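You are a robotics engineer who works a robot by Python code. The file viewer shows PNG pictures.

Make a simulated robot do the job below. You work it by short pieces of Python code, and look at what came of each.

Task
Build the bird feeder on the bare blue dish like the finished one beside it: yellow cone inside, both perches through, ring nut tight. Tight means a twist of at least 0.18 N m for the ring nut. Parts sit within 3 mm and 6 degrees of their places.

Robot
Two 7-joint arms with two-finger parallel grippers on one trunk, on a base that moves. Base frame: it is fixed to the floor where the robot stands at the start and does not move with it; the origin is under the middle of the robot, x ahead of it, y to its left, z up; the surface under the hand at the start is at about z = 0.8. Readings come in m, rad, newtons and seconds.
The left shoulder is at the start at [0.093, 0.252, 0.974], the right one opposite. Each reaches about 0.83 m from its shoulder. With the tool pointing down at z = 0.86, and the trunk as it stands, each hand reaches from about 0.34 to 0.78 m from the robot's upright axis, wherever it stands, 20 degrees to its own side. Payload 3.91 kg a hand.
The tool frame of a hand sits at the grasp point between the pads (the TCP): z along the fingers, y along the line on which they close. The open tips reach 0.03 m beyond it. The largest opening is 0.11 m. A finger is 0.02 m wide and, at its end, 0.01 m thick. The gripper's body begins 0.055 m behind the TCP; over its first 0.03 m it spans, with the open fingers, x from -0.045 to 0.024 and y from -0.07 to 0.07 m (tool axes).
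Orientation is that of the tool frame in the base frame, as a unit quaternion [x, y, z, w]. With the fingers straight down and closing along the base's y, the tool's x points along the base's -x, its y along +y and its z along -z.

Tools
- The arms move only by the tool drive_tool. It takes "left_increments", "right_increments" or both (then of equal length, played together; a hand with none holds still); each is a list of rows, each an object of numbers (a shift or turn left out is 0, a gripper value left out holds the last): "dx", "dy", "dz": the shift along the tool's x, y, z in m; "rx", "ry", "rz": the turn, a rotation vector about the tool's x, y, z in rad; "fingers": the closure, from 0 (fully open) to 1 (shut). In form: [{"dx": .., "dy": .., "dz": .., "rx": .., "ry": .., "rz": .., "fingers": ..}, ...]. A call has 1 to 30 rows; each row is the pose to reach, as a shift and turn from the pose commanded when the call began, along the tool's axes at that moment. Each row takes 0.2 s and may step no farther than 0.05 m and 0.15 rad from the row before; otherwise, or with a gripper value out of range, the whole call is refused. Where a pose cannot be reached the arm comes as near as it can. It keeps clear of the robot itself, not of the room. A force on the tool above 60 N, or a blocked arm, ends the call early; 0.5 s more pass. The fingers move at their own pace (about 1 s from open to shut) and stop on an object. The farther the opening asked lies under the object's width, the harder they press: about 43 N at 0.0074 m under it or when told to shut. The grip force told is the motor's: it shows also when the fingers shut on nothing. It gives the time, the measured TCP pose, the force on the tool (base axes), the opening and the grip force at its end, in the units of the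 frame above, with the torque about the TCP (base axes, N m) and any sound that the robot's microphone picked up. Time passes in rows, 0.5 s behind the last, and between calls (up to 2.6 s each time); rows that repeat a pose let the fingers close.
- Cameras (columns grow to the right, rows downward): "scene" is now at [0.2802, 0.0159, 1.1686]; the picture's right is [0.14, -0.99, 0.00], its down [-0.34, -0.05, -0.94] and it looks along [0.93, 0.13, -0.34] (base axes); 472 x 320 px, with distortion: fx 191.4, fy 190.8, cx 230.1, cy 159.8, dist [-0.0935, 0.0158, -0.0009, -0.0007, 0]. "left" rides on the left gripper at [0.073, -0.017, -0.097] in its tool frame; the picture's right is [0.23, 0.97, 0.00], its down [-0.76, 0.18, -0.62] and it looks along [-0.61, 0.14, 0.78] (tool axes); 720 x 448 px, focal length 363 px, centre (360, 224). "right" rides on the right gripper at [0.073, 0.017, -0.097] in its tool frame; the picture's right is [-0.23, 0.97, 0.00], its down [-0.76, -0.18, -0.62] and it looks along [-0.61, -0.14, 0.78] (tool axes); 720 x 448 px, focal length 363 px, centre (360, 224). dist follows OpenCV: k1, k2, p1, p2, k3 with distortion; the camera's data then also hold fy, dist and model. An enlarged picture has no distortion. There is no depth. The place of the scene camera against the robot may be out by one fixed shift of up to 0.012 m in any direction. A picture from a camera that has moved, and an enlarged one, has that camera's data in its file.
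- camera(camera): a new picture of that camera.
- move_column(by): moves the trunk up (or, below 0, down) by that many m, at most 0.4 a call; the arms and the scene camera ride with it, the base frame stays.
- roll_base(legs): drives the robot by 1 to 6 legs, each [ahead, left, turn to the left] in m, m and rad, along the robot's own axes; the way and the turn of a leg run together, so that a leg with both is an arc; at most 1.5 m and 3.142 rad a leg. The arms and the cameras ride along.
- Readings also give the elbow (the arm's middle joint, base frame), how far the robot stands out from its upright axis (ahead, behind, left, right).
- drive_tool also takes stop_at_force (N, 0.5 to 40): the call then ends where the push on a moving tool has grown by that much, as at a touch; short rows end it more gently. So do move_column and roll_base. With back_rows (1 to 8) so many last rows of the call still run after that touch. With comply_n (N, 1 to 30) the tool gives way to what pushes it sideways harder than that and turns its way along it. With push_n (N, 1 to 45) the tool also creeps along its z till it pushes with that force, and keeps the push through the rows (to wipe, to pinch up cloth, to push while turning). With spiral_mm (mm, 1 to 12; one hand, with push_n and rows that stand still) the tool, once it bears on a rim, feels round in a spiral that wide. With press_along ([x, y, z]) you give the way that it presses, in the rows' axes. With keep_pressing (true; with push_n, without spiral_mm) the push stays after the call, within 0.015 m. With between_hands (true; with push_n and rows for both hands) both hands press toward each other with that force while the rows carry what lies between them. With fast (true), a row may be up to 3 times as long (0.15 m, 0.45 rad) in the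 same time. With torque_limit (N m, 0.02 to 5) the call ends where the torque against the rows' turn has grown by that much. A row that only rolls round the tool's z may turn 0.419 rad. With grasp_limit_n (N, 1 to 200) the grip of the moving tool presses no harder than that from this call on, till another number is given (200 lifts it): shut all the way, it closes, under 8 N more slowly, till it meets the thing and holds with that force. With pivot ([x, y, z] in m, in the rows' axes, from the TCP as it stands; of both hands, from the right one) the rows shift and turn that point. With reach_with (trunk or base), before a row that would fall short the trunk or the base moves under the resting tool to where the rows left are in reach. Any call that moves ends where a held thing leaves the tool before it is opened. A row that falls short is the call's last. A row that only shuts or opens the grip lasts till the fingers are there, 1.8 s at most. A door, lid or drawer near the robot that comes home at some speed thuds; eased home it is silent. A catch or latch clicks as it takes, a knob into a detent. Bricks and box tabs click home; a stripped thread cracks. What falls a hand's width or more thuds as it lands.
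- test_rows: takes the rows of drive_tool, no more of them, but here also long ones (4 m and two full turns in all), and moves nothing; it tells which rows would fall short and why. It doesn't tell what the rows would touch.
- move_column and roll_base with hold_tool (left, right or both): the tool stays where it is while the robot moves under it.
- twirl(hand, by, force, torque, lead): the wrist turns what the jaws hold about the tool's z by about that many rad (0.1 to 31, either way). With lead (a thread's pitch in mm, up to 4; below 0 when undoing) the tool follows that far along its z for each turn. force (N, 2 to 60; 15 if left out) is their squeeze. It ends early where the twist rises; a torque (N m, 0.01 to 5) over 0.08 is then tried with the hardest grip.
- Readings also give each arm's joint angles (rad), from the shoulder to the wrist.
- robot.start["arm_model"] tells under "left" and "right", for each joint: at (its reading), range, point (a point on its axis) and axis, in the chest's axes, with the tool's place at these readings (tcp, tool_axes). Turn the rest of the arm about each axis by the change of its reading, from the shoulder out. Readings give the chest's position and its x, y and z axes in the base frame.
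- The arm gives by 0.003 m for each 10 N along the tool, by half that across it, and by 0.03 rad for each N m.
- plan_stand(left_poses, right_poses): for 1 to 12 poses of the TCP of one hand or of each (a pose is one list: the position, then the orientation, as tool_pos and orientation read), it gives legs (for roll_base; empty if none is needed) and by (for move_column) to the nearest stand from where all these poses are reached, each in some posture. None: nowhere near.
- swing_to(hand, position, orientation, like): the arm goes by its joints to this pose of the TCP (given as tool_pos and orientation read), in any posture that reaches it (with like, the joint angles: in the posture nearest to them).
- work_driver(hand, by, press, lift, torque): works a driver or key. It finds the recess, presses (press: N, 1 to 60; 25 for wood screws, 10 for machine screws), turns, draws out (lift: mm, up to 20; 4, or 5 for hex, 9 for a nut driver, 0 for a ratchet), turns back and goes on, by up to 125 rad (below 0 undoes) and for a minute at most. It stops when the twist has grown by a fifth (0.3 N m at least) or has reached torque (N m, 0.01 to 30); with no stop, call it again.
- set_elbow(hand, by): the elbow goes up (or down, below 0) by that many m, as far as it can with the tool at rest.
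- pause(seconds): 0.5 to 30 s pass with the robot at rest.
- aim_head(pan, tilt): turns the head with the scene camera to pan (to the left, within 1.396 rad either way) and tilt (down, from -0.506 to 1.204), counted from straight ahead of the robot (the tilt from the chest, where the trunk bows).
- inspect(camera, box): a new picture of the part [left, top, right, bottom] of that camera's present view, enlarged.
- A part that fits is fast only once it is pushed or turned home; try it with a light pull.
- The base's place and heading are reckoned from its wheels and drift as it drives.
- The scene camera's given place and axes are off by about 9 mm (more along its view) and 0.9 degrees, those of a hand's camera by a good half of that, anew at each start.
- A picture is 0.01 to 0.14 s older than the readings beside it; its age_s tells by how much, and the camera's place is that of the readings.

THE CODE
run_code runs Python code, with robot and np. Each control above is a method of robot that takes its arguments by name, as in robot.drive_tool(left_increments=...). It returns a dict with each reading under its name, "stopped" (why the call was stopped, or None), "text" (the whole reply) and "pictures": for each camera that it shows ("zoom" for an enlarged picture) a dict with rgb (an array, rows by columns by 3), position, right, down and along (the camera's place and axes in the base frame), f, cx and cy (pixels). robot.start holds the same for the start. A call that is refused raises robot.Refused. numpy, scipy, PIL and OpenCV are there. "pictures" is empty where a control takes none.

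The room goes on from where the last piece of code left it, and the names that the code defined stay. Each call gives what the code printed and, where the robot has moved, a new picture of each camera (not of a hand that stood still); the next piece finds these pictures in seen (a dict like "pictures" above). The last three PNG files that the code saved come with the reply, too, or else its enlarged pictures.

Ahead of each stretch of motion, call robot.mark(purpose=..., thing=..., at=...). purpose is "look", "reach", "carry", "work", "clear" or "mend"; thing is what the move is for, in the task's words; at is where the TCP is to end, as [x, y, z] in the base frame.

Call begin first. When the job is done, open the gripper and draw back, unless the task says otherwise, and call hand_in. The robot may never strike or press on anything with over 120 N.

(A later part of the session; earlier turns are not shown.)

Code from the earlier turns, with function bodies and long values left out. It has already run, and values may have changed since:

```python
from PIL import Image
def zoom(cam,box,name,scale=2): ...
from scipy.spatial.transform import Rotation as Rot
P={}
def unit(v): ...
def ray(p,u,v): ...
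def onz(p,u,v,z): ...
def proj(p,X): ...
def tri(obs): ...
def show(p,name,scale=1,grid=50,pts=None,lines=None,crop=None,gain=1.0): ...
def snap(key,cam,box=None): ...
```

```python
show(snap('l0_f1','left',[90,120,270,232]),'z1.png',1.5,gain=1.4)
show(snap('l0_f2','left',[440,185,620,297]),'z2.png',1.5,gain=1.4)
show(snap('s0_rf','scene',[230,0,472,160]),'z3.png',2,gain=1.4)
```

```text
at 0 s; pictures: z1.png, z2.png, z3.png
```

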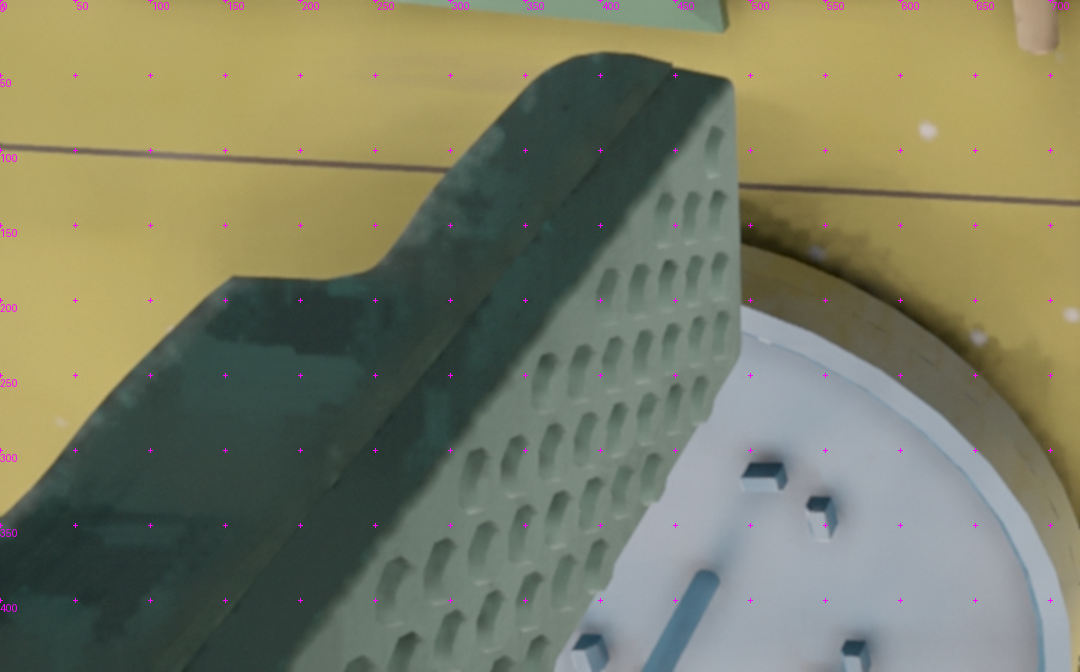

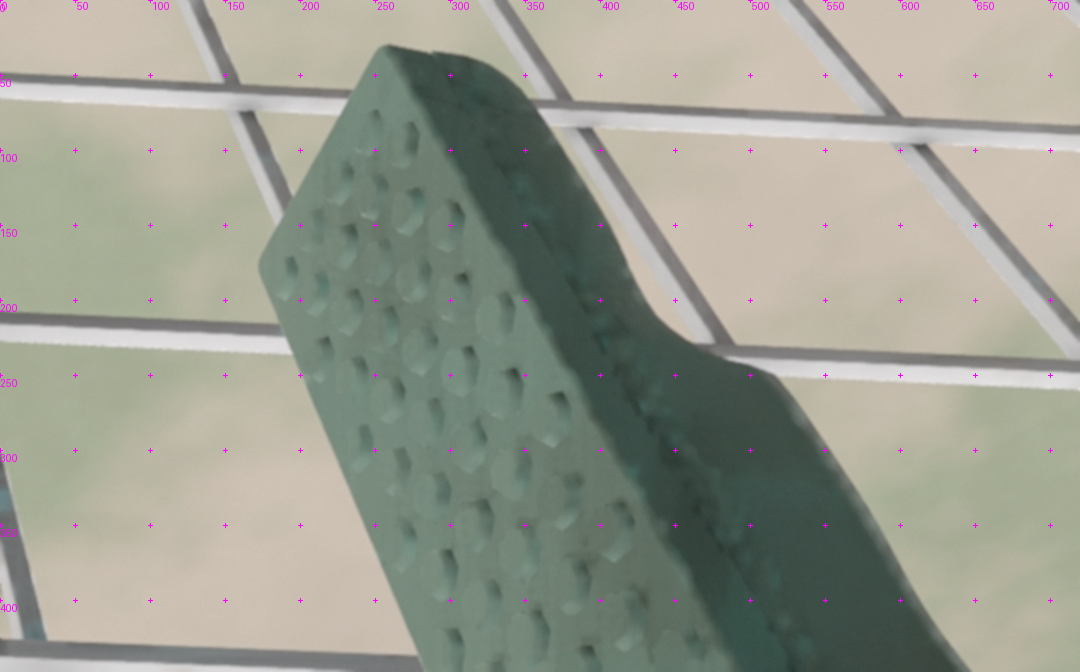

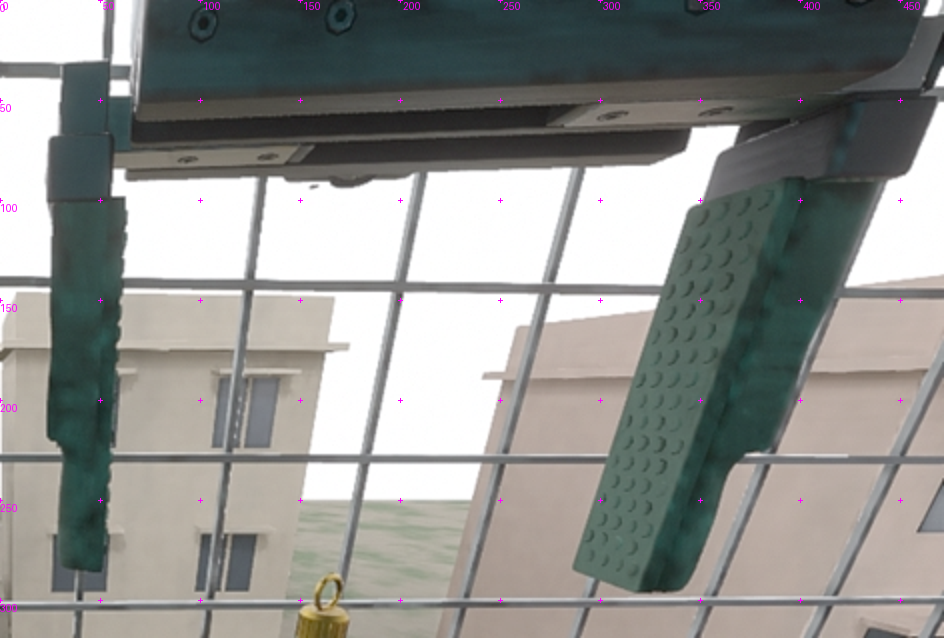

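```python
from scipy.optimize import least_squares
PAR={}   # name -> [value, prior mean, prior sigma]
def par(n,v,s=None):
    v=np.atleast_1d(np.array(v,float)); PAR[n]=[v.copy(),v.copy(),None if s is None else np.broadcast_to(np.array(s,float),v.shape).copy()]
OBS=[]  # (label, picture key, u, v, fn(V)->X, sigma px in base image)
def ob(key,u,v,fn,sc=None,sig=0.25,lab=''):
    if sc is None: sc=2 if P[key]['cam']=='scene' else 1.5
    OBS.append((lab,key,(u+0.5)/sc-0.5,(v+0.5)/sc-0.5,fn,sig))
F0={'scene':191.4,'left':363.2,'right':363.2}
def posekey(p): return 'n_%s_%.2f'%(p['cam'],p['state']['time_s'])
def corr(p,V=None):
    if V is None: V={k:v[0] for k,v in PAR.items()}
    c=V['c_'+p['cam']].copy()
    nk=posekey(p)
    if nk in V: c=c+V[nk]
    R=np.stack([p['right'],p['down'],p['along']],1)
    R2=R@Rot.from_rotvec(c[3:]).as_matrix()
    q=dict(p); q['position']=p['position']+R@c[:3]; q['right'],q['down'],q['along']=R2.T
    return q
def toolT(st,h): return np.array(st[h+'_tool_pos']),Rot.from_quat(st[h+'_orientation']).as_matrix()
def Rz(a): return np.array([[np.cos(a),-np.sin(a),0],[np.sin(a),np.cos(a),0],[0,0,1]])
EXTRA=[]
def solve(verbose=True):
    names=list(PAR); sizes=[len(PAR[n][0]) for n in names]; idx=np.cumsum([0]+sizes)
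    un=lambda x:{n:x[idx[i]:idx[i+1]] for i,n in enumerate(names)}
    def res(x):
        V=un(x); cache={}; r=[]
        for lab,key,u,v,fn,sig in OBS:
            if key not in cache: cache[key]=corr(P[key],V)
            q=cache[key]
            r.append((proj(q,fn(V))[0]-[u,v])*F0[q['cam']]/q['f']/sig)
        for e in EXTRA: r.append(np.atleast_1d(e(V)))
        for n in names:
            if PAR[n][2] is not None: r.append((V[n]-PAR[n][1])/PAR[n][2])
        return np.concatenate(r)
    x0=np.concatenate([PAR[n][0] for n in names])
    s=least_squares(res,x0,x_scale=0.01,loss='soft_l1',f_scale=2.0)
    V=un(s.x)
    for n in names: PAR[n][0]=V[n].copy()
    C=np.linalg.pinv(s.jac.T@s.jac); SD=un(np.sqrt(np.diag(C)))
    r=res(s.x)
    if verbose:
        print('rms',np.sqrt(np.mean(r[:2*len(OBS)]**2)))
        for i,o in enumerate(OBS):
            if np.linalg.norm(r[2*i:2*i+2])>2.5: print('big',o[0],o[1],r[2*i:2*i+2].round(1))
    return V,SD
np.set_printoptions(suppress=True,precision=4,linewidth=150)
par('c_scene',np.zeros(6),[.007,.007,.010,.012,.012,.012])
par('c_left',np.zeros(6),[.003,.003,.004,.006,.006,.006])
par('c_right',np.zeros(6),[.003,.003,.004,.006,.006,.006])
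par('zt',0.8,0.05)
par('pad',[0.010,0.0003,0.03],[0.001,0.0005,0.001])
def padc(key,h,sx,sy):
    st=P[key]['state'];t,R=toolT(st,h);op=st[h+'_opening']
    return lambda V:t+R@np.array([sx*V['pad'][0],sy*(op/2+V['pad'][1]),V['pad'][2]])
for key,h,sx,sy,u,v in [('r0_f1','right',1,-1,636,51),('r0_f1','right',-1,-1,764,274),('r0_f2','right',1,1,281,80),('r0_f2','right',-1,1,281,360),
   ('l0_f1','left',1,-1,734,79),('l0_f1','left',-1,-1,742,358),('l0_f2','left',1,1,384,41),('l0_f2','left',-1,1,256,263),
   ('s0_rf','right',1,-1,637,593),('s0_rf','right',-1,-1,572,568),('s0_rf','right',1,1,101,573)]:
    ob(key,u,v,padc(key,h,sx,sy),sig=0.6,lab='pad')
par('red',[0.62,0.24,0.8]); par('redsz',[0.025,0.025,0.07],[.01,.01,.02])
def boxc(nm,sz,sx,sy,top):
    return lambda V:np.array([V[nm][0],V[nm][1],V['zt'][0]])+Rz(V[nm][2])@np.array([sx*V[sz][0],sy*V[sz][1],top*V[sz][2]])
# red frame: x axis = hole axis (pointing far-left)
for sx,sy,top,L in [(-1,1,1,[('s0_red',392,295),('l0_red',476,244),('r0_red',818,206)]),
                    (-1,-1,1,[('s0_red',658,166),('l0_red',236,453),('r0_red',500,538)]),
                    (1,-1,1,[('s0_red',541,65),('l0_red',498,660),('r0_red',765,654)]),
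                    (1,1,1,[('s0_red',288,179),('l0_red',737,472)]),
                    (-1,1,0,[('s0_red',459,598),('l0_red',530,16),('r0_red',481,28)]),
                    (-1,-1,0,[('s0_red',703,450),('l0_red',320,210),('r0_red',227,327)]),
                    (1,1,0,[('l0_red',753,226)])]:
    for k,u,v in L: ob(k,u,v,boxc('red','redsz',sx,sy,top),lab='red')
par('roof',[0.5,0.08,0.1]); par('roofsz',[0.06,0.06,0.01],[.02,.02,.02]); par('roofh',0.045)
for sx,sy,L in [(-1,1,[('s0_roof',163,555),('l0_roof',833,25),('r0_roof',768,26)]),(-1,-1,[('s0_roof',785,563),('r0_roof',252,218)]),
                (1,1,[('s0_roof',300,40),('l0_roof',928,644),('r0_roof',797,505)]),(1,-1,[('s0_roof',751,45),('l0_roof',369,591),('r0_roof',359,643)])]:
    for k,u,v in L: ob(k,u,v,boxc('roof','roofsz',sx,sy,1),lab='roof')
for k,u,v in [('s0_roof',499,147.5),('l0_roof',491.5,383.5),('r0_roof',577.5,417)]:
    ob(k,u,v,lambda V:np.array([V['roof'][0],V['roof'][1],V['zt'][0]+V['roofh'][0]]),lab='roofhole')
par('tube',[0.72,0.28,0.2]); par('tubesz',[0.025,0.025,0.09],[.01,.01,.03])
for sx,sy,L in [(-1,-1,[('s0_tube',585,194),('l0_tube',343,412),('r0_tube',684,436)]),(-1,1,[('s0_tube',343,219),('l0_tube',684,388)]),
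                (1,-1,[('s0_tube',622,94),('l0_tube',410,640)]),(1,1,[('s0_tube',401,113),('l0_tube',727,619)])]:
    for k,u,v in L: ob(k,u,v,boxc('tube','tubesz',sx,sy,1),lab='tube')
def speck(n,L):
    if n not in PAR:
        k,u,v=L[0]; sc=2 if P[k]['cam']=='scene' else 1.5
        par(n,onz(P[k],u/sc,v/sc,0.8)[:2])
    for k,u,v in L: ob(k,u,v,lambda V:np.array([V[n][0],V[n][1],V['zt'][0]]),lab=n)
speck('k1',[('s0_roof',227,119),('l0_roof',1010,571),('r0_roof',842,420)])
speck('k2',[('s0_red',884,531),('l0_red',37,70),('r0_roof',912,521)])
speck('k3',[('s0_red',818,392),('l0_red',208,290),('r0_red',97,456)])
speck('k4',[('s0_tube',737,348),('l0_tube',214,234)])
speck('k5',[('s0_tube',758,329),('l0_tube',168,274)])
speck('k6',[('s0_tube',679,332),('l0_tube',291,356)])
V,SD=solve()
for n in V: print(n,V[n],SD[n])
```

```text
rms 6.800081107330731
big k4 s0_tube [34.5 20.8]
big k5 s0_tube [43.  18.9]
big k6 s0_tube [48.2  2.8]
c_scene [ 0.0032  0.0097 -0.0024 -0.0126  0.015   0.0005] [0.0008 0.0011 0.0009 0.0028 0.002  0.0017]
c_left [ 0.0006 -0.0049  0.0063  0.0057  0.0001  0.0069] [0.0003 0.0007 0.0012 0.0023 0.002  0.0013]
c_right [ 0.003   0.0001  0.0011  0.0049 -0.0036  0.0008] [0.0003 0.0007 0.0012 0.002  0.0018 0.0014]
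zt [0.7962] [0.002]
pad [0.0097 0.0003 0.0293] [0.0001 0.0003 0.001 ]
red [0.6091 0.2719 0.964 ] [0.0013 0.0006 0.0028]
redsz [0.028  0.028  0.0801] [0.0001 0.0001 0.0004]
roof [0.5262 0.0756 0.1163] [0.001  0.0004 0.0018]
roofsz [0.0621 0.062  0.0116] [0.0002 0.0002 0.0005]
roofh [0.0481] [0.0007]
tube [0.7142 0.3108 0.323 ] [0.0018 0.0008 0.0047]
tubesz [0.028  0.0279 0.0971] [0.0003 0.0002 0.0006]
k1 [0.5639 0.1596] [0.0012 0.0005]
k2 [0.5992 0.1818] [0.0013 0.0005]
k3 [0.6373 0.2143] [0.0014 0.0006]
k4 [0.75   0.2436] [0.0019 0.0009]
k5 [0.7628 0.2355] [0.002  0.0009]
k6 [0.7799 0.2623] [0.0021 0.001 ]
at 0 s; pictures: none, as the robot has not moved
```

```python
OBS[:]=[o for o in OBS if not(o[0] in('k4','k5','k6') and o[1]=='s0_tube')]
V,SD=solve()
show(snap('l0_perch','left',[170,0,390,137]),'z1.png',1.5)
show(snap('r0_perch','right',[520,0,700,112]),'z2.png',1.5)
show(snap('s0_perch','scene',[85,245,195,320]),'z3.png',2)
```

```text
rms 0.3977277143994129
at 0 s; pictures: z1.png, z2.png, z3.png
```

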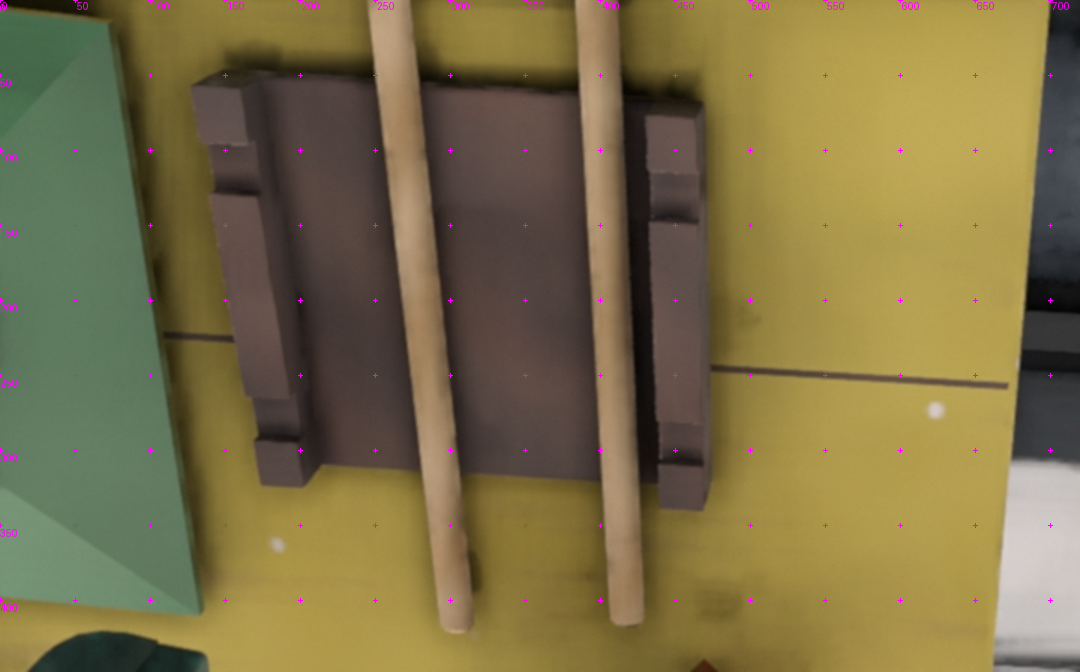

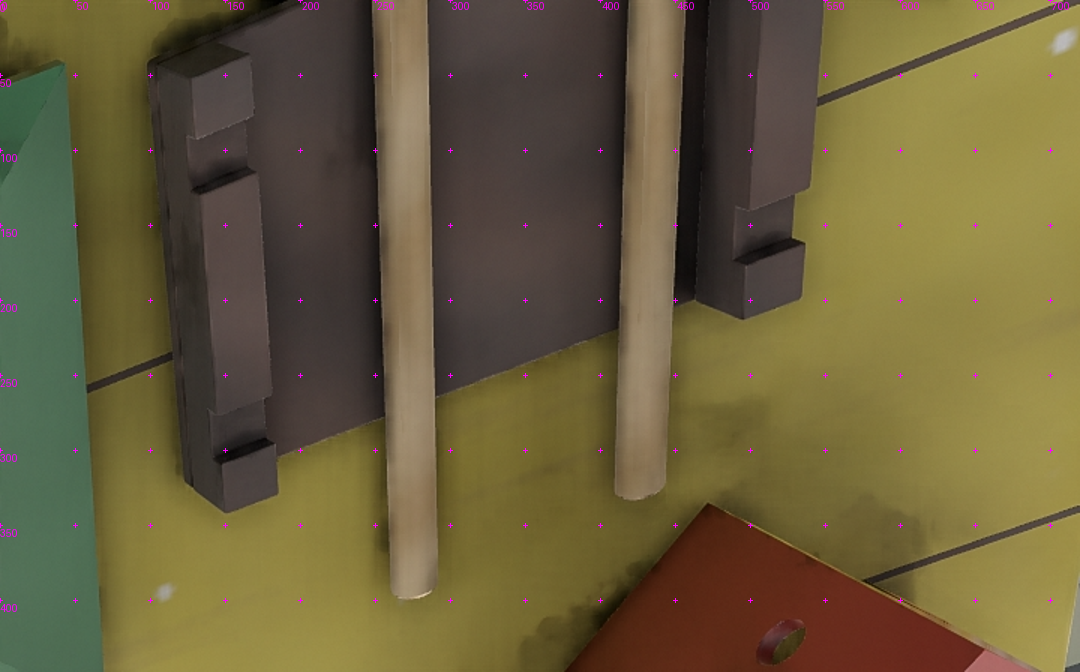

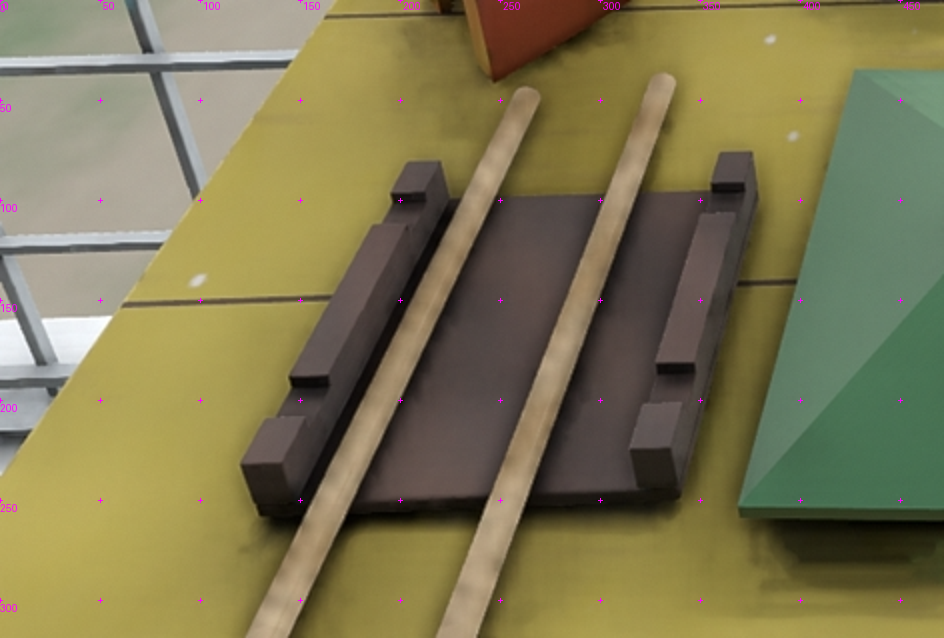

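```python
show(snap('r0_fin','right',[262,160,412,254]),'z1.png',1.5)
show(snap('s0_fin','scene',[270,200,350,262]),'z2.png',2)
show(snap('s0_fintop','scene',[275,140,367,202]),'z3.png',2)
```

```text
at 0 s; pictures: z1.png, z2.png, z3.png
```

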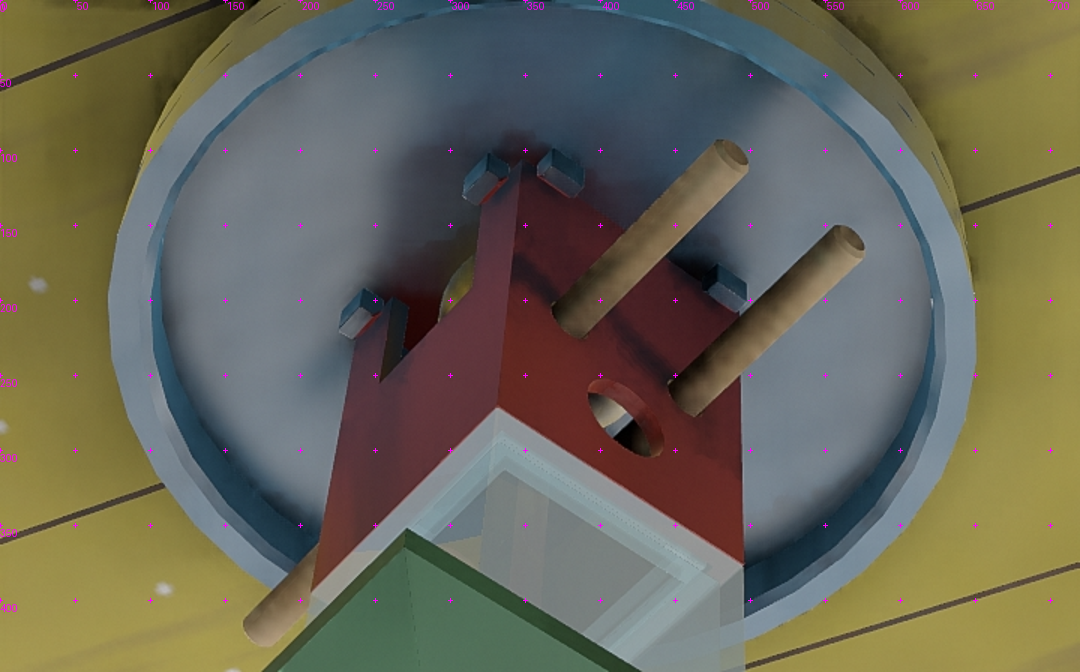

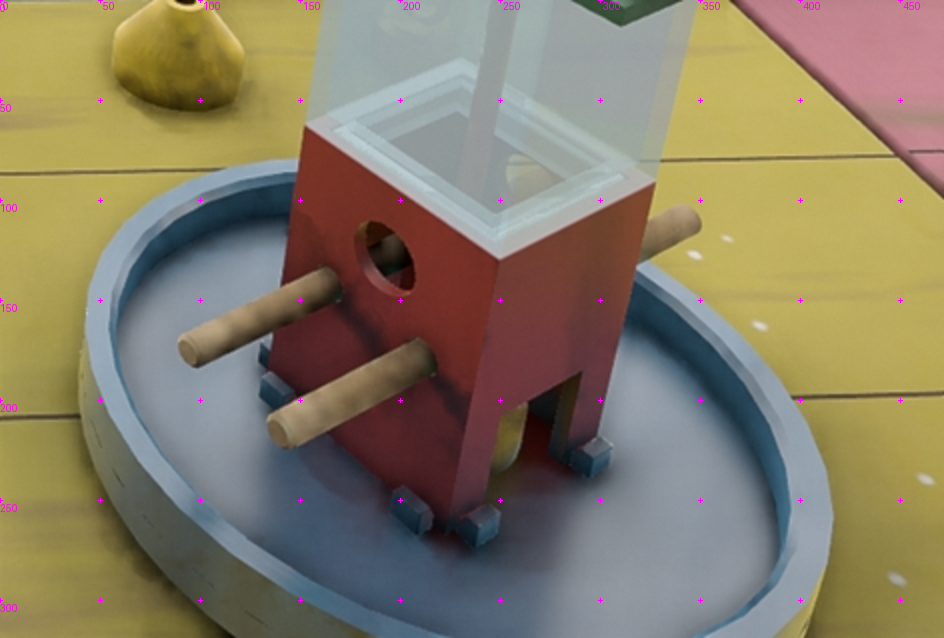

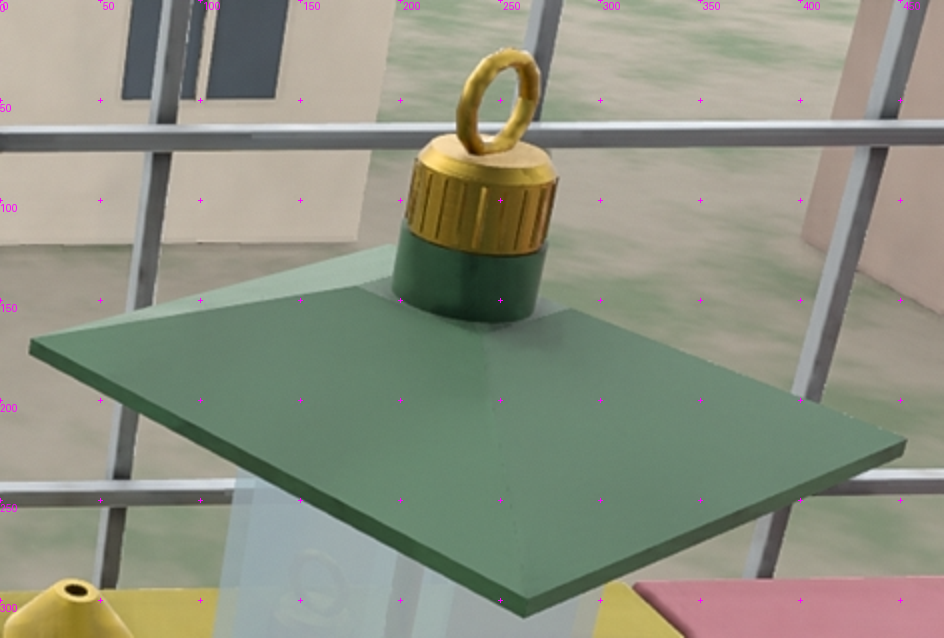

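```python
par('fin',[0.61,-0.13,-0.65]); par('floor',0.01,0.02); par('finroof',[0.185,-0.65])
def finc(sx,sy,top):
    return lambda V:np.array([V['fin'][0],V['fin'][1],V['zt'][0]+V['floor'][0]])+Rz(V['fin'][2])@np.array([sx*V['redsz'][0],sy*V['redsz'][1],top*V['redsz'][2]])
for sx,sy,top,L in [(-1,-1,1,[('s0_fin',499,260),('r0_fin',497,406)]),(-1,1,1,[('s0_fin',304,124),('r0_fin',743,565)]),(1,-1,1,[('s0_fin',656,182),('r0_fin',310,596)]),(-1,-1,0,[('s0_fin',448,530),('r0_fin',522,159)])]:
    for k,u,v in L: ob(k,u,v,finc(sx,sy,top),lab='fin')
def finr(sx,sy):
    return lambda V:np.array([V['fin'][0],V['fin'][1],V['zt'][0]+V['finroof'][0]])+Rz(V['finroof'][1])@np.array([sx*V['roofsz'][0],sy*V['roofsz'][1],0])
for sx,sy,L in [(-1,-1,[('s0_fintop',526,599),('r0_fin',406,545)]),(-1,1,[('s0_fintop',30,340)]),(1,-1,[('s0_fintop',907,438)])]:
    for k,u,v in L: ob(k,u,v,finr(sx,sy),lab='finroof',sig=0.5)
V,SD=solve()
for n in ['c_scene','c_left','c_right','zt','pad','red','redsz','roof','roofsz','roofh','tube','tubesz','fin','floor','finroof']: print(n,V[n],SD[n])
def D(k,u,v,sc=None):
    if sc is None: sc=2 if P[k]['cam']=='scene' else 1.5
    return corr(P[k]),(u+.5)/sc-.5,(v+.5)/sc-.5
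def T3(*L): return tri([D(*l) for l in L])
finO=np.array([V['fin'][0],V['fin'][1],V['zt'][0]+V['floor'][0]]);finR=Rz(V['fin'][2])
for nm,L in [('p1 end',[('s0_fin',279,432),('r0_fin',733,154)]),('p2 end',[('s0_fin',187,352),('r0_fin',850,239)]),('p1 far',[('s0_fin',688,218),('r0_fin',259,632)])]:
    X,e=T3(*L); print(nm,X,e,finR.T@(X-finO))
for nm,L in [('perchR far',[('s0_perch',663,84),('r0_perch',414,591),('l0_perch',457,625)]),('perchL far',[('s0_perch',528,97),('r0_perch',640,492),('l0_perch',627,618)])]:
    print(nm,T3(*L))
print('rod base',T3(('s0_dish',472,287),('l0_dish',419,293)))
def onplane(d,n,p0):
    o,r=ray(*d); n=np.array(n,float); return o+r*((np.array(p0)-o)@n)/(r@n)
redO=np.array([V['red'][0],V['red'][1],V['zt'][0]]);redR=Rz(V['red'][2])
for l in [('s0_red',493,407),('s0_red',621,336.5),('s0_red',545,304.5),('r0_red',569.5,197.5),('r0_red',427,356),('r0_red',569,323.5),('r0_red',540,210),('r0_red',599,184),('r0_red',560,226),('r0_red',580,170)]:
    print(l,redR.T@(onplane(D(*l),redR[:,0],redO-redR[:,0]*V['redsz'][0])-redO))
for l in [('r0_red',815,242),('r0_red',540,524),('r0_red',770,624),('r0_red',1053,357),('l0_red',477,279),('l0_red',703,473)]:
    print(l,redR.T@(onplane(D(*l),[0,0,1],redO+[0,0,V['redsz'][2]])-redO))
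```

```text
rms 0.43033221316256703
c_scene [ 0.0035  0.011  -0.0034 -0.0048  0.0113 -0.    ] [0.0008 0.0011 0.0009 0.0026 0.0019 0.0015]
c_left [ 0.0011 -0.0049  0.0056  0.0051 -0.0033  0.0062] [0.0003 0.0007 0.0011 0.0022 0.002  0.0012]
c_right [0.0024 0.0001 0.0004 0.0043 0.     0.0011] [0.0003 0.0007 0.0011 0.0018 0.0016 0.0013]
zt [0.8008] [0.0018]
pad [0.0098 0.0005 0.0293] [0.0001 0.0003 0.001 ]
red [0.6069 0.2711 0.9651] [0.0011 0.0005 0.0028]
redsz [0.0278 0.0278 0.0794] [0.0001 0.0001 0.0003]
roof [0.5249 0.076  0.1171] [0.0009 0.0004 0.0018]
roofsz [0.0616 0.0617 0.0113] [0.0002 0.0002 0.0005]
roofh [0.0472] [0.0006]
tube [0.71   0.3094 0.3264] [0.0016 0.0007 0.0045]
tubesz [0.0276 0.0277 0.0973] [0.0003 0.0002 0.0005]
fin [ 0.6491 -0.1315 -0.9296] [0.0012 0.0008 0.0054]
floor [0.0138] [0.0011]
finroof [ 0.1864 -0.9336] [0.0012 0.0052]
p1 end [ 0.5938 -0.0802  0.8553] [0.01, 0.01] [-0.0742 -0.0136  0.0407]
p2 end [ 0.6166 -0.0635  0.8546] [0.2, 0.2] [-0.074   0.0146  0.04  ]
p1 far [ 0.6829 -0.1997  0.8545] [0.1, 0.1] [ 0.0749 -0.0136  0.0399]
perchR far (array([0.5689, 0.2047, 0.8092]), [0.62, 0.51, 0.26])
perchL far (array([0.5582, 0.2447, 0.8094]), [0.36, 0.58, 0.25])
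rod base (array([0.7164, 0.1379, 0.8143]), [0.1, 0.1])
('s0_red', 493, 407) [-0.0278  0.0139  0.0417]
('s0_red', 621, 336.5) [-0.0278 -0.014   0.0418]
('s0_red', 545, 304.5) [-0.0278  0.0001  0.0596]
('r0_red', 569.5, 197.5) [-0.0278  0.0139  0.0416]
('r0_red', 427, 356) [-0.0278 -0.014   0.0417]
('r0_red', 569, 323.5) [-0.0278  0.0001  0.0597]
('r0_red', 540, 210) [-0.0278  0.0106  0.0386]
('r0_red', 599, 184) [-0.0278  0.0173  0.0444]
('r0_red', 560, 226) [-0.0278  0.0102  0.0442]
('r0_red', 580, 170) [-0.0278  0.0177  0.0393]
('r0_red', 815, 242) [-0.0237  0.0238  0.0794]
('r0_red', 540, 524) [-0.0238 -0.0238  0.0794]
('r0_red', 770, 624) [ 0.024  -0.0236  0.0794]
('r0_red', 1053, 357) [0.0241 0.024  0.0794]
('l0_red', 477, 279) [-0.0236  0.0235  0.0794]
('l0_red', 703, 473) [0.0242 0.0238 0.0794]
at 0 s; pictures: none, as the robot has not moved
```

```python
rod=np.array([0.7164,0.1379,0.8143])
def onaxis(d,c):
    o,r=ray(*d); n=unit(np.r_[(np.array(c)[:2]-o[:2]),0]); X=onplane(d,n,np.r_[np.array(c)[:2],0]); return X,np.cross(n,X-np.r_[np.array(c)[:2],X[2]])[2]
for l in [('s0_rod',426,89),('s0_rod',415,150),('s0_rod',443,150),('s0_rod',437,600),('s0_rod',463,600)]:
    print(l,onaxis(D(*l),rod))
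print('lugs')
for l in [('s0_dish',360,379),('s0_dish',392,378),('s0_dish',535,372),('s0_dish',568,371),('s0_dish',384,221),('s0_dish',413,220),('s0_dish',541,215),('s0_dish',570,214),('s0_dish',325,355),('s0_dish',346,354),('s0_dish',584,345),('s0_dish',605,345),('s0_dish',345,249),('s0_dish',364,249),('s0_dish',585,240),('s0_dish',604,240)]:
    print(l,onz(*D(*l),rod[2])-rod)
print('fin nut')
for l in [('s0_fintop',513,48),('s0_fintop',487,150),('s0_fintop',411,172),('s0_fintop',559,180),('s0_fintop',402,226),('s0_fintop',549,240),('s0_fintop',392,290),('s0_fintop',538,304)]:
    print(l,onaxis(D(*l),finO))
show(snap('s0_cone','scene',[262,180,342,234]),'z1.png',2)
show(snap('l0_cone','left',[0,200,120,275]),'z2.png',1.5)
show(snap('r0_cone','right',[330,230,450,305]),'z3.png',1.5)
```

```text
('s0_rod', 426, 89) (array([0.7165, 0.1376, 1.0365]), np.float64(-0.00030156794445153996))
('s0_rod', 415, 150) (array([0.7157, 0.1404, 1.0232]), np.float64(0.0026464260487016372))
('s0_rod', 443, 150) (array([0.7173, 0.1348, 1.0229]), np.float64(-0.003252915509665989))
('s0_rod', 437, 600) (array([0.7156, 0.1407, 0.9155]), np.float64(0.0029184855606645796))
('s0_rod', 463, 600) (array([0.7172, 0.135 , 0.9151]), np.float64(-0.0029911739972864775))
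lugs
('s0_dish', 360, 379) [-0.0377  0.018   0.    ]
('s0_dish', 392, 378) [-0.0364  0.0105  0.    ]
('s0_dish', 535, 372) [-0.0298 -0.0229  0.    ]
('s0_dish', 568, 371) [-0.0284 -0.0307  0.    ]
('s0_dish', 384, 221) [0.0239 0.0301 0.    ]
('s0_dish', 413, 220) [0.0253 0.0226 0.    ]
('s0_dish', 541, 215) [ 0.032  -0.0107  0.    ]
('s0_dish', 570, 214) [ 0.0334 -0.0183  0.    ]
('s0_dish', 325, 355) [-0.0304  0.0289  0.    ]
('s0_dish', 346, 354) [-0.0294  0.024   0.    ]
('s0_dish', 584, 345) [-0.0186 -0.0326  0.    ]
('s0_dish', 605, 345) [-0.0179 -0.0377  0.    ]
('s0_dish', 345, 249) [0.0108 0.0368 0.    ]
('s0_dish', 364, 249) [0.0114 0.0318 0.    ]
('s0_dish', 585, 240) [ 0.0228 -0.0246  0.    ]
('s0_dish', 604, 240) [ 0.0234 -0.0295  0.    ]
fin nut
('s0_fintop', 513, 48) (array([ 0.6487, -0.1324,  1.063 ]), np.float64(-0.000982876343085406))
('s0_fintop', 487, 150) (array([ 0.6491, -0.1313,  1.0411]), np.float64(0.0002151188133729974))
('s0_fintop', 411, 172) (array([ 0.6539, -0.1188,  1.034 ]), np.float64(0.013572699446694026))
('s0_fintop', 559, 180) (array([ 0.6442, -0.1443,  1.0369]), np.float64(-0.013732703955103336))
('s0_fintop', 402, 226) (array([ 0.6539, -0.1189,  1.0219]), np.float64(0.013493789348057257))
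('s0_fintop', 549, 240) (array([ 0.644 , -0.1447,  1.0239]), np.float64(-0.014139385568904704))
('s0_fintop', 392, 290) (array([ 0.6538, -0.1191,  1.0071]), np.float64(0.013268829824503746))
('s0_fintop', 538, 304) (array([ 0.6439, -0.1451,  1.0096]), np.float64(-0.01452374588703887))
at 0 s; pictures: z1.png, z2.png, z3.png
```

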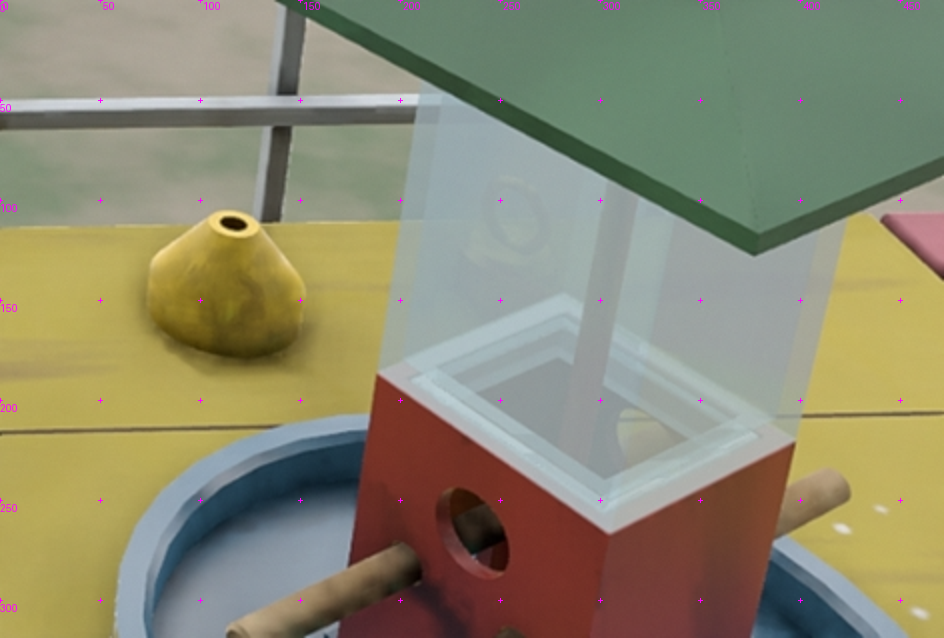

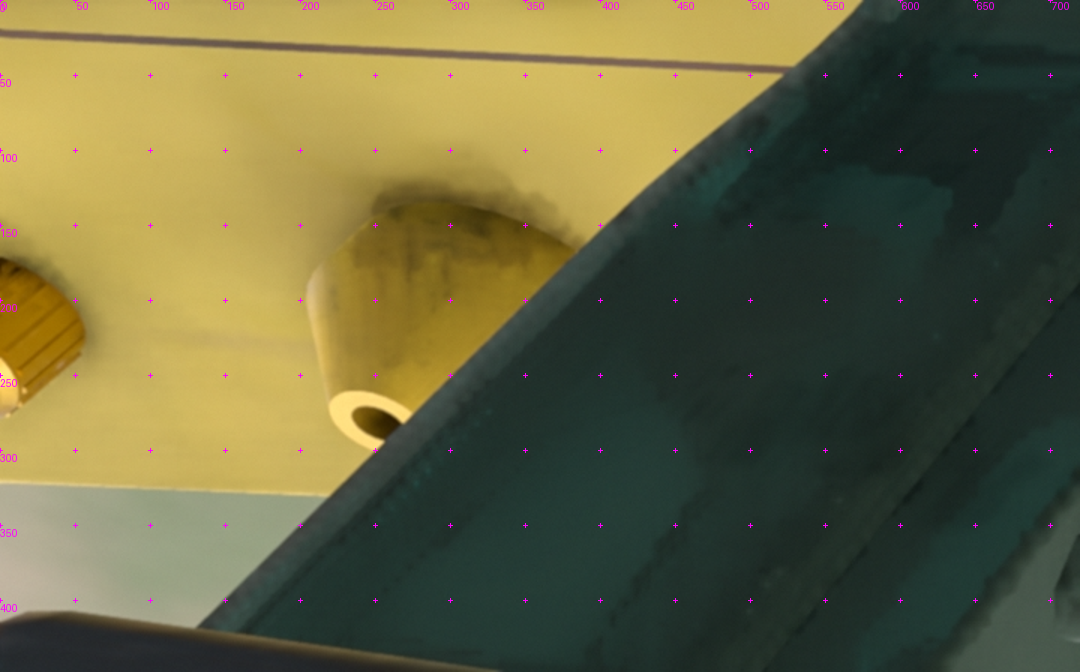

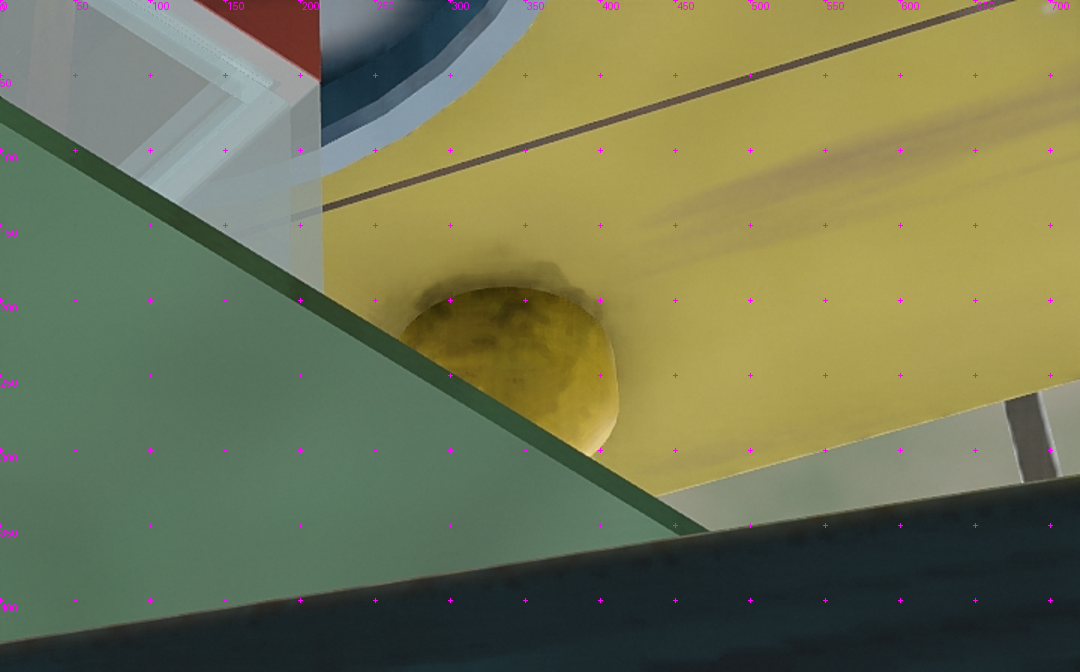

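```python
zt=V['zt'][0]
cone,e=T3(('s0_cone',234,223.5),('l0_cone',378,422)); print('cone top',cone,e)
for l in [('s0_cone',149,265),('s0_cone',306,292),('s0_cone',146,298),('s0_cone',303,325),('s0_cone',209,220),('s0_cone',259,227),('s0_cone',220,222),('s0_cone',248,225)]:
    print(l,onaxis(D(*l),cone))
print('nut ring centre', onz(*D('s0_cone',517,213),zt+0.029), 'nut base edge',onz(*D('l0_cone',86,335),zt),onz(*D('l0_cone',5,257),zt),onz(*D('l0_cone',55,285),zt))
print('table far edge',onz(*D('l0_cone',10,482),zt),onz(*D('l0_tube',10,432),zt),onz(*D('l0_tube',812,463),zt))
print('near',onz(*D('s0_right',212,215),zt),onz(*D('s0_right',655,2),zt))
show(P['s0_scene'],'z1.png',2.5)
show(P['s0_left'],'z2.png',1.5)
p=dict(P['s0_cone']); a=p['rgb'][70:160,210:310].astype(float); a=(a-a.mean((0,1)))*5+128
Image.fromarray(np.clip(a,0,255).astype(np.uint8)).resize((800,720),Image.BICUBIC).save('z3.png')
```

```text
cone top [ 0.8121 -0.0905  0.8307] [0.18, 0.18]
('s0_cone', 149, 265) (array([ 0.8162, -0.0686,  0.8121]), np.float64(0.02232135135801848))
('s0_cone', 306, 292) (array([ 0.808 , -0.1118,  0.8122]), np.float64(-0.021711610563643374))
('s0_cone', 146, 298) (array([ 0.8162, -0.0687,  0.8008]), np.float64(0.022228126281864387))
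('s0_cone', 303, 325) (array([ 0.808 , -0.1122,  0.8011]), np.float64(-0.022075685568372642))
('s0_cone', 209, 220) (array([ 0.8134, -0.0837,  0.8303]), np.float64(0.006982229590514963))
('s0_cone', 259, 227) (array([ 0.8108, -0.0972,  0.8307]), np.float64(-0.006841635604343873))
('s0_cone', 220, 222) (array([ 0.8128, -0.0867,  0.8302]), np.float64(0.003910431861216302))
('s0_cone', 248, 225) (array([ 0.8114, -0.0942,  0.8308]), np.float64(-0.003801768204847957))
nut ring centre [ 0.8298 -0.1728  0.8298] nut base edge [ 0.8356 -0.1611  0.8008] [ 0.8198 -0.1681  0.8008] [ 0.8246 -0.1622  0.8008]
table far edge [ 0.8761 -0.1864  0.8008] [0.8114 0.2051 0.8008] [0.7829 0.3724 0.8008]
near [ 0.5005 -0.363   0.8008] [0.4273 0.0367 0.8008]
at 0 s; pictures: z1.png, z2.png, z3.png
```

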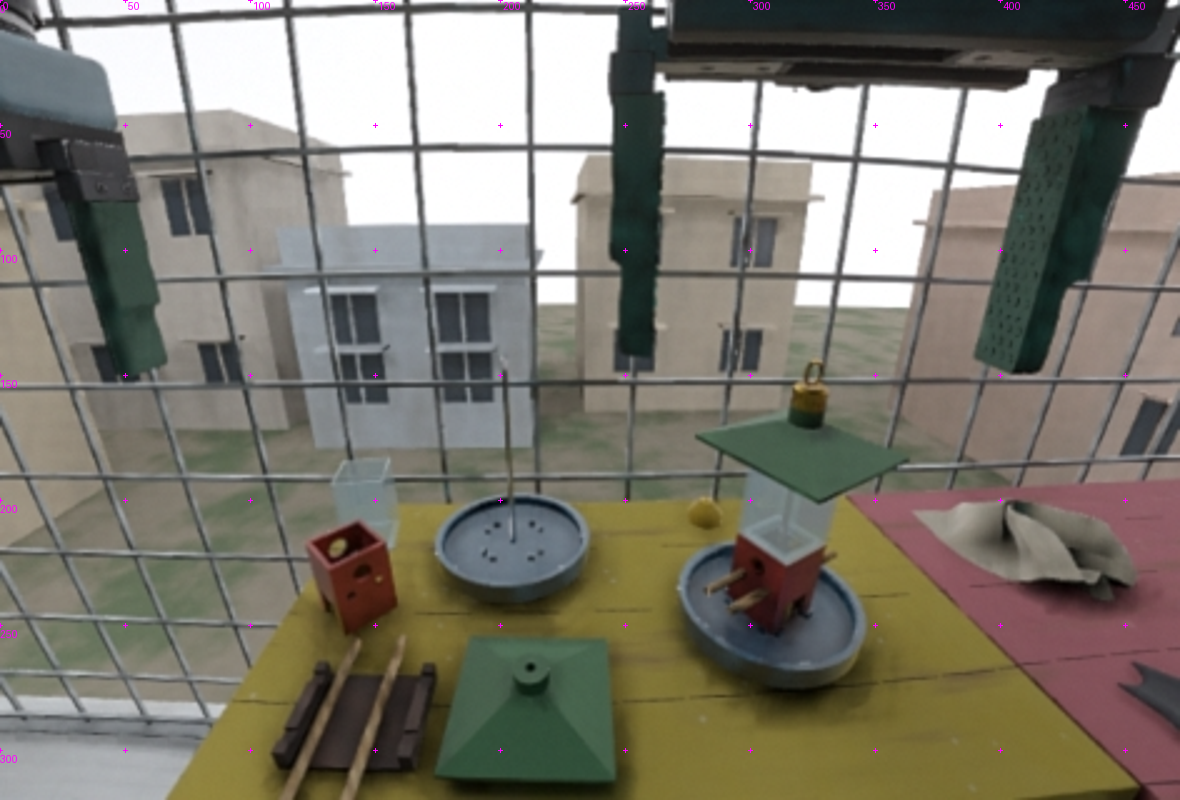

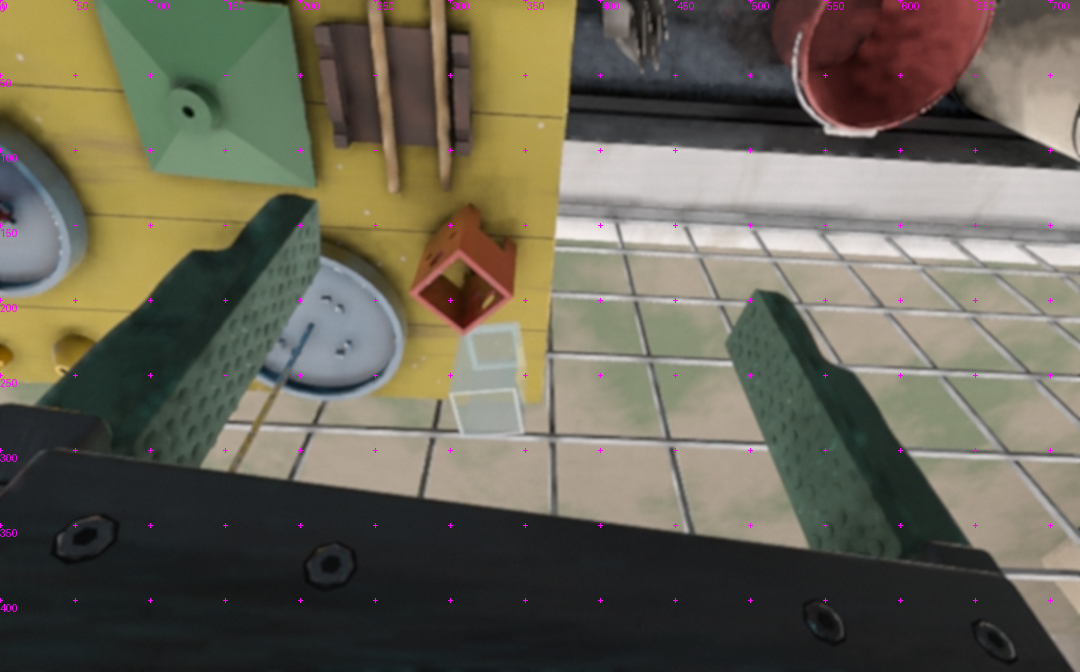

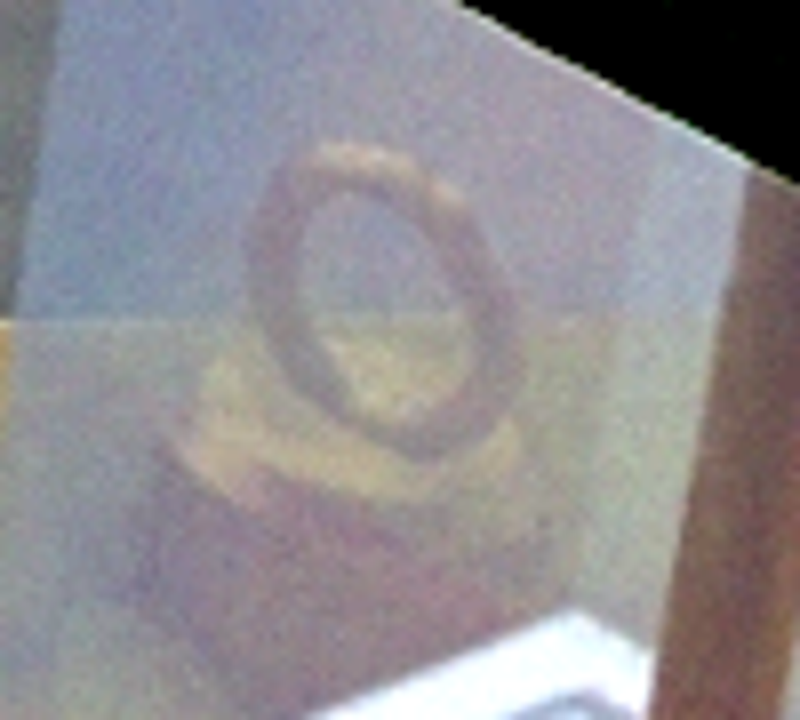

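```python
def Rtool(head,tilt,roll=0.0):
    R0=np.diag([-1.,1,-1])
    return Rz(head)@Rot.from_rotvec([0,-tilt,0]).as_matrix()@R0@Rz(roll)
def Q(R): return Rot.from_matrix(R).as_quat().tolist()
def pose(p,R): return [float(x) for x in p]+Q(R)
d2r=np.pi/180
def ps(**k):
    try:
        r=robot.plan_stand(**k); print(r['text'])
    except robot.Refused as e: print('refused',e)
nutp=pose([0.831,-0.174,0.832],Rtool(0,0)); tw=pose([0.7164,0.1379,1.08],Rtool(0,0))
ps(right_poses=[nutp]); ps(right_poses=[tw]); ps(right_poses=[nutp,tw]); ps(left_poses=[tw]); ps(left_poses=[nutp,tw])
ps(left_poses=[pose([0.807,-0.078,0.83],Rtool(-70*d2r,38*d2r))])
ps(left_poses=[pose([0.425,0.19,0.83],Rtool(0.1,25*d2r))])
# fence
n=np.array([np.cos(0.165),np.sin(0.165),0]); t=np.array([-n[1],n[0],0])
for d in np.arange(0.85,1.3,0.025):
    a=[onplane(D('s0_scene',u,v,2.5),n,n*d) for u,v in [(245,383),(337,383),(434,382),(534,382),(633,381),(444,480)]]
    b=[onplane(D('s0_left',u,v),n,n*d) for u,v in [(667,443),(551,438),(437,433),(316,428),(552,356),(553,297)]]
    print(round(d,3),[round(x@t,3) for x in a[:5]],round(a[2][2],3),round(a[5][2],3),'|',[round(x@t,3) for x in b[:4]],[round(x[2],3) for x in b[3:]])
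```

```text
legs: [[0.15, -0.075, 0.0], [0.0, 0.0, 0.524]]
by: 0.0
legs: [[0.075, 0.15, 0.0], [0.0, 0.0, 0.524]]
by: 0.2
legs: [[0.075, 0.0, 0.0], [0.0, 0.0, 1.047]]
by: 0.0
legs: [[0.15, -0.075, 0.0], [0.0, 0.0, -0.262]]
by: 0.0
legs: [[0.15, -0.15, 0.0], [0.0, 0.0, -0.524]]
by: 0.0
legs: [[0.15, -0.15, 0.0]]
by: -0.1
legs: []
by: 0.0
0.85 [np.float64(0.371), np.float64(0.248), np.float64(0.123), np.float64(-0.004), np.float64(-0.13)] 0.972 0.83 | [np.float64(0.374), np.float64(0.25), np.float64(0.13), np.float64(0.005)] [np.float64(0.834), np.float64(0.701), np.float64(0.57)]
0.875 [np.float64(0.388), np.float64(0.26), np.float64(0.13), np.float64(-0.002), np.float64(-0.134)] 0.964 0.816 | [np.float64(0.383), np.float64(0.252), np.float64(0.126), np.float64(-0.007)] [np.float64(0.812), np.float64(0.672), np.float64(0.533)]
0.9 [np.float64(0.406), np.float64(0.272), np.float64(0.137), np.float64(-0.001), np.float64(-0.138)] 0.955 0.801 | [np.float64(0.392), np.float64(0.254), np.float64(0.121), np.float64(-0.019)] [np.float64(0.79), np.float64(0.642), np.float64(0.496)]
0.925 [np.float64(0.423), np.float64(0.285), np.float64(0.143), np.float64(0.0), np.float64(-0.142)] 0.947 0.787 | [np.float64(0.401), np.float64(0.256), np.float64(0.116), np.float64(-0.031)] [np.float64(0.768), np.float64(0.613), np.float64(0.459)]
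0.95 [np.float64(0.441), np.float64(0.297), np.float64(0.15), np.float64(0.002), np.float64(-0.146)] 0.939 0.773 | [np.float64(0.41), np.float64(0.258), np.float64(0.111), np.float64(-0.043)] [np.float64(0.746), np.float64(0.583), np.float64(0.422)]
0.975 [np.float64(0.458), np.float64(0.309), np.float64(0.157), np.float64(0.003), np.float64(-0.151)] 0.931 0.759 | [np.float64(0.419), np.float64(0.261), np.float64(0.107), np.float64(-0.054)] [np.float64(0.724), np.float64(0.554), np.float64(0.385)]
1.0 [np.float64(0.476), np.float64(0.321), np.float64(0.164), np.float64(0.004), np.float64(-0.155)] 0.923 0.744 | [np.float64(0.428), np.float64(0.263), np.float64(0.102), np.float64(-0.066)] [np.float64(0.702), np.float64(0.524), np.float64(0.348)]
1.025 [np.float64(0.493), np.float64(0.333), np.float64(0.17), np.float64(0.006), np.float64(-0.159)] 0.915 0.73 | [np.float64(0.437), np.float64(0.265), np.float64(0.097), np.float64(-0.078)] [np.float64(0.68), np.float64(0.495), np.float64(0.311)]
1.05 [np.float64(0.511), np.float64(0.345), np.float64(0.177), np.float64(0.007), np.float64(-0.163)] 0.907 0.716 | [np.float64(0.447), np.float64(0.267), np.float64(0.092), np.float64(-0.09)] [np.float64(0.658), np.float64(0.465), np.float64(0.274)]
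1.075 [np.float64(0.528), np.float64(0.358), np.float64(0.184), np.float64(0.008), np.float64(-0.167)] 0.899 0.702 | [np.float64(0.456), np.float64(0.269), np.float64(0.088), np.float64(-0.102)] [np.float64(0.636), np.float64(0.436), np.float64(0.237)]
1.1 [np.float64(0.546), np.float64(0.37), np.float64(0.191), np.float64(0.01), np.float64(-0.171)] 0.89 0.687 | [np.float64(0.465), np.float64(0.271), np.float64(0.083), np.float64(-0.114)] [np.float64(0.614), np.float64(0.406), np.float64(0.2)]
1.125 [np.float64(0.563), np.float64(0.382), np.float64(0.198), np.float64(0.011), np.float64(-0.175)] 0.882 0.673 | [np.float64(0.474), np.float64(0.273), np.float64(0.078), np.float64(-0.126)] [np.float64(0.592), np.float64(0.377), np.float64(0.163)]
1.15 [np.float64(0.581), np.float64(0.394), np.float64(0.204), np.float64(0.012), np.float64(-0.18)] 0.874 0.659 | [np.float64(0.483), np.float64(0.275), np.float64(0.073), np.float64(-0.138)] [np.float64(0.571), np.float64(0.347), np.float64(0.127)]
1.175 [np.float64(0.598), np.float64(0.406), np.float64(0.211), np.float64(0.013), np.float64(-0.184)] 0.866 0.645 | [np.float64(0.492), np.float64(0.277), np.float64(0.069), np.float64(-0.149)] [np.float64(0.549), np.float64(0.318), np.float64(0.09)]
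1.2 [np.float64(0.616), np.float64(0.419), np.float64(0.218), np.float64(0.015), np.float64(-0.188)] 0.858 0.63 | [np.float64(0.501), np.float64(0.279), np.float64(0.064), np.float64(-0.161)] [np.float64(0.527), np.float64(0.288), np.float64(0.053)]
1.225 [np.float64(0.633), np.float64(0.431), np.float64(0.225), np.float64(0.016), np.float64(-0.192)] 0.85 0.616 | [np.float64(0.51), np.float64(0.281), np.float64(0.059), np.float64(-0.173)] [np.float64(0.505), np.float64(0.259), np.float64(0.016)]
1.25 [np.float64(0.651), np.float64(0.443), np.float64(0.231), np.float64(0.017), np.float64(-0.196)] 0.842 0.602 | [np.float64(0.52), np.float64(0.283), np.float64(0.055), np.float64(-0.185)] [np.float64(0.483), np.float64(0.229), np.float64(-0.021)]
1.275 [np.float64(0.668), np.float64(0.455), np.float64(0.238), np.float64(0.019), np.float64(-0.2)] 0.834 0.588 | [np.float64(0.529), np.float64(0.286), np.float64(0.05), np.float64(-0.197)] [np.float64(0.461), np.float64(0.2), np.float64(-0.058)]
at 0 s; pictures: scene
```

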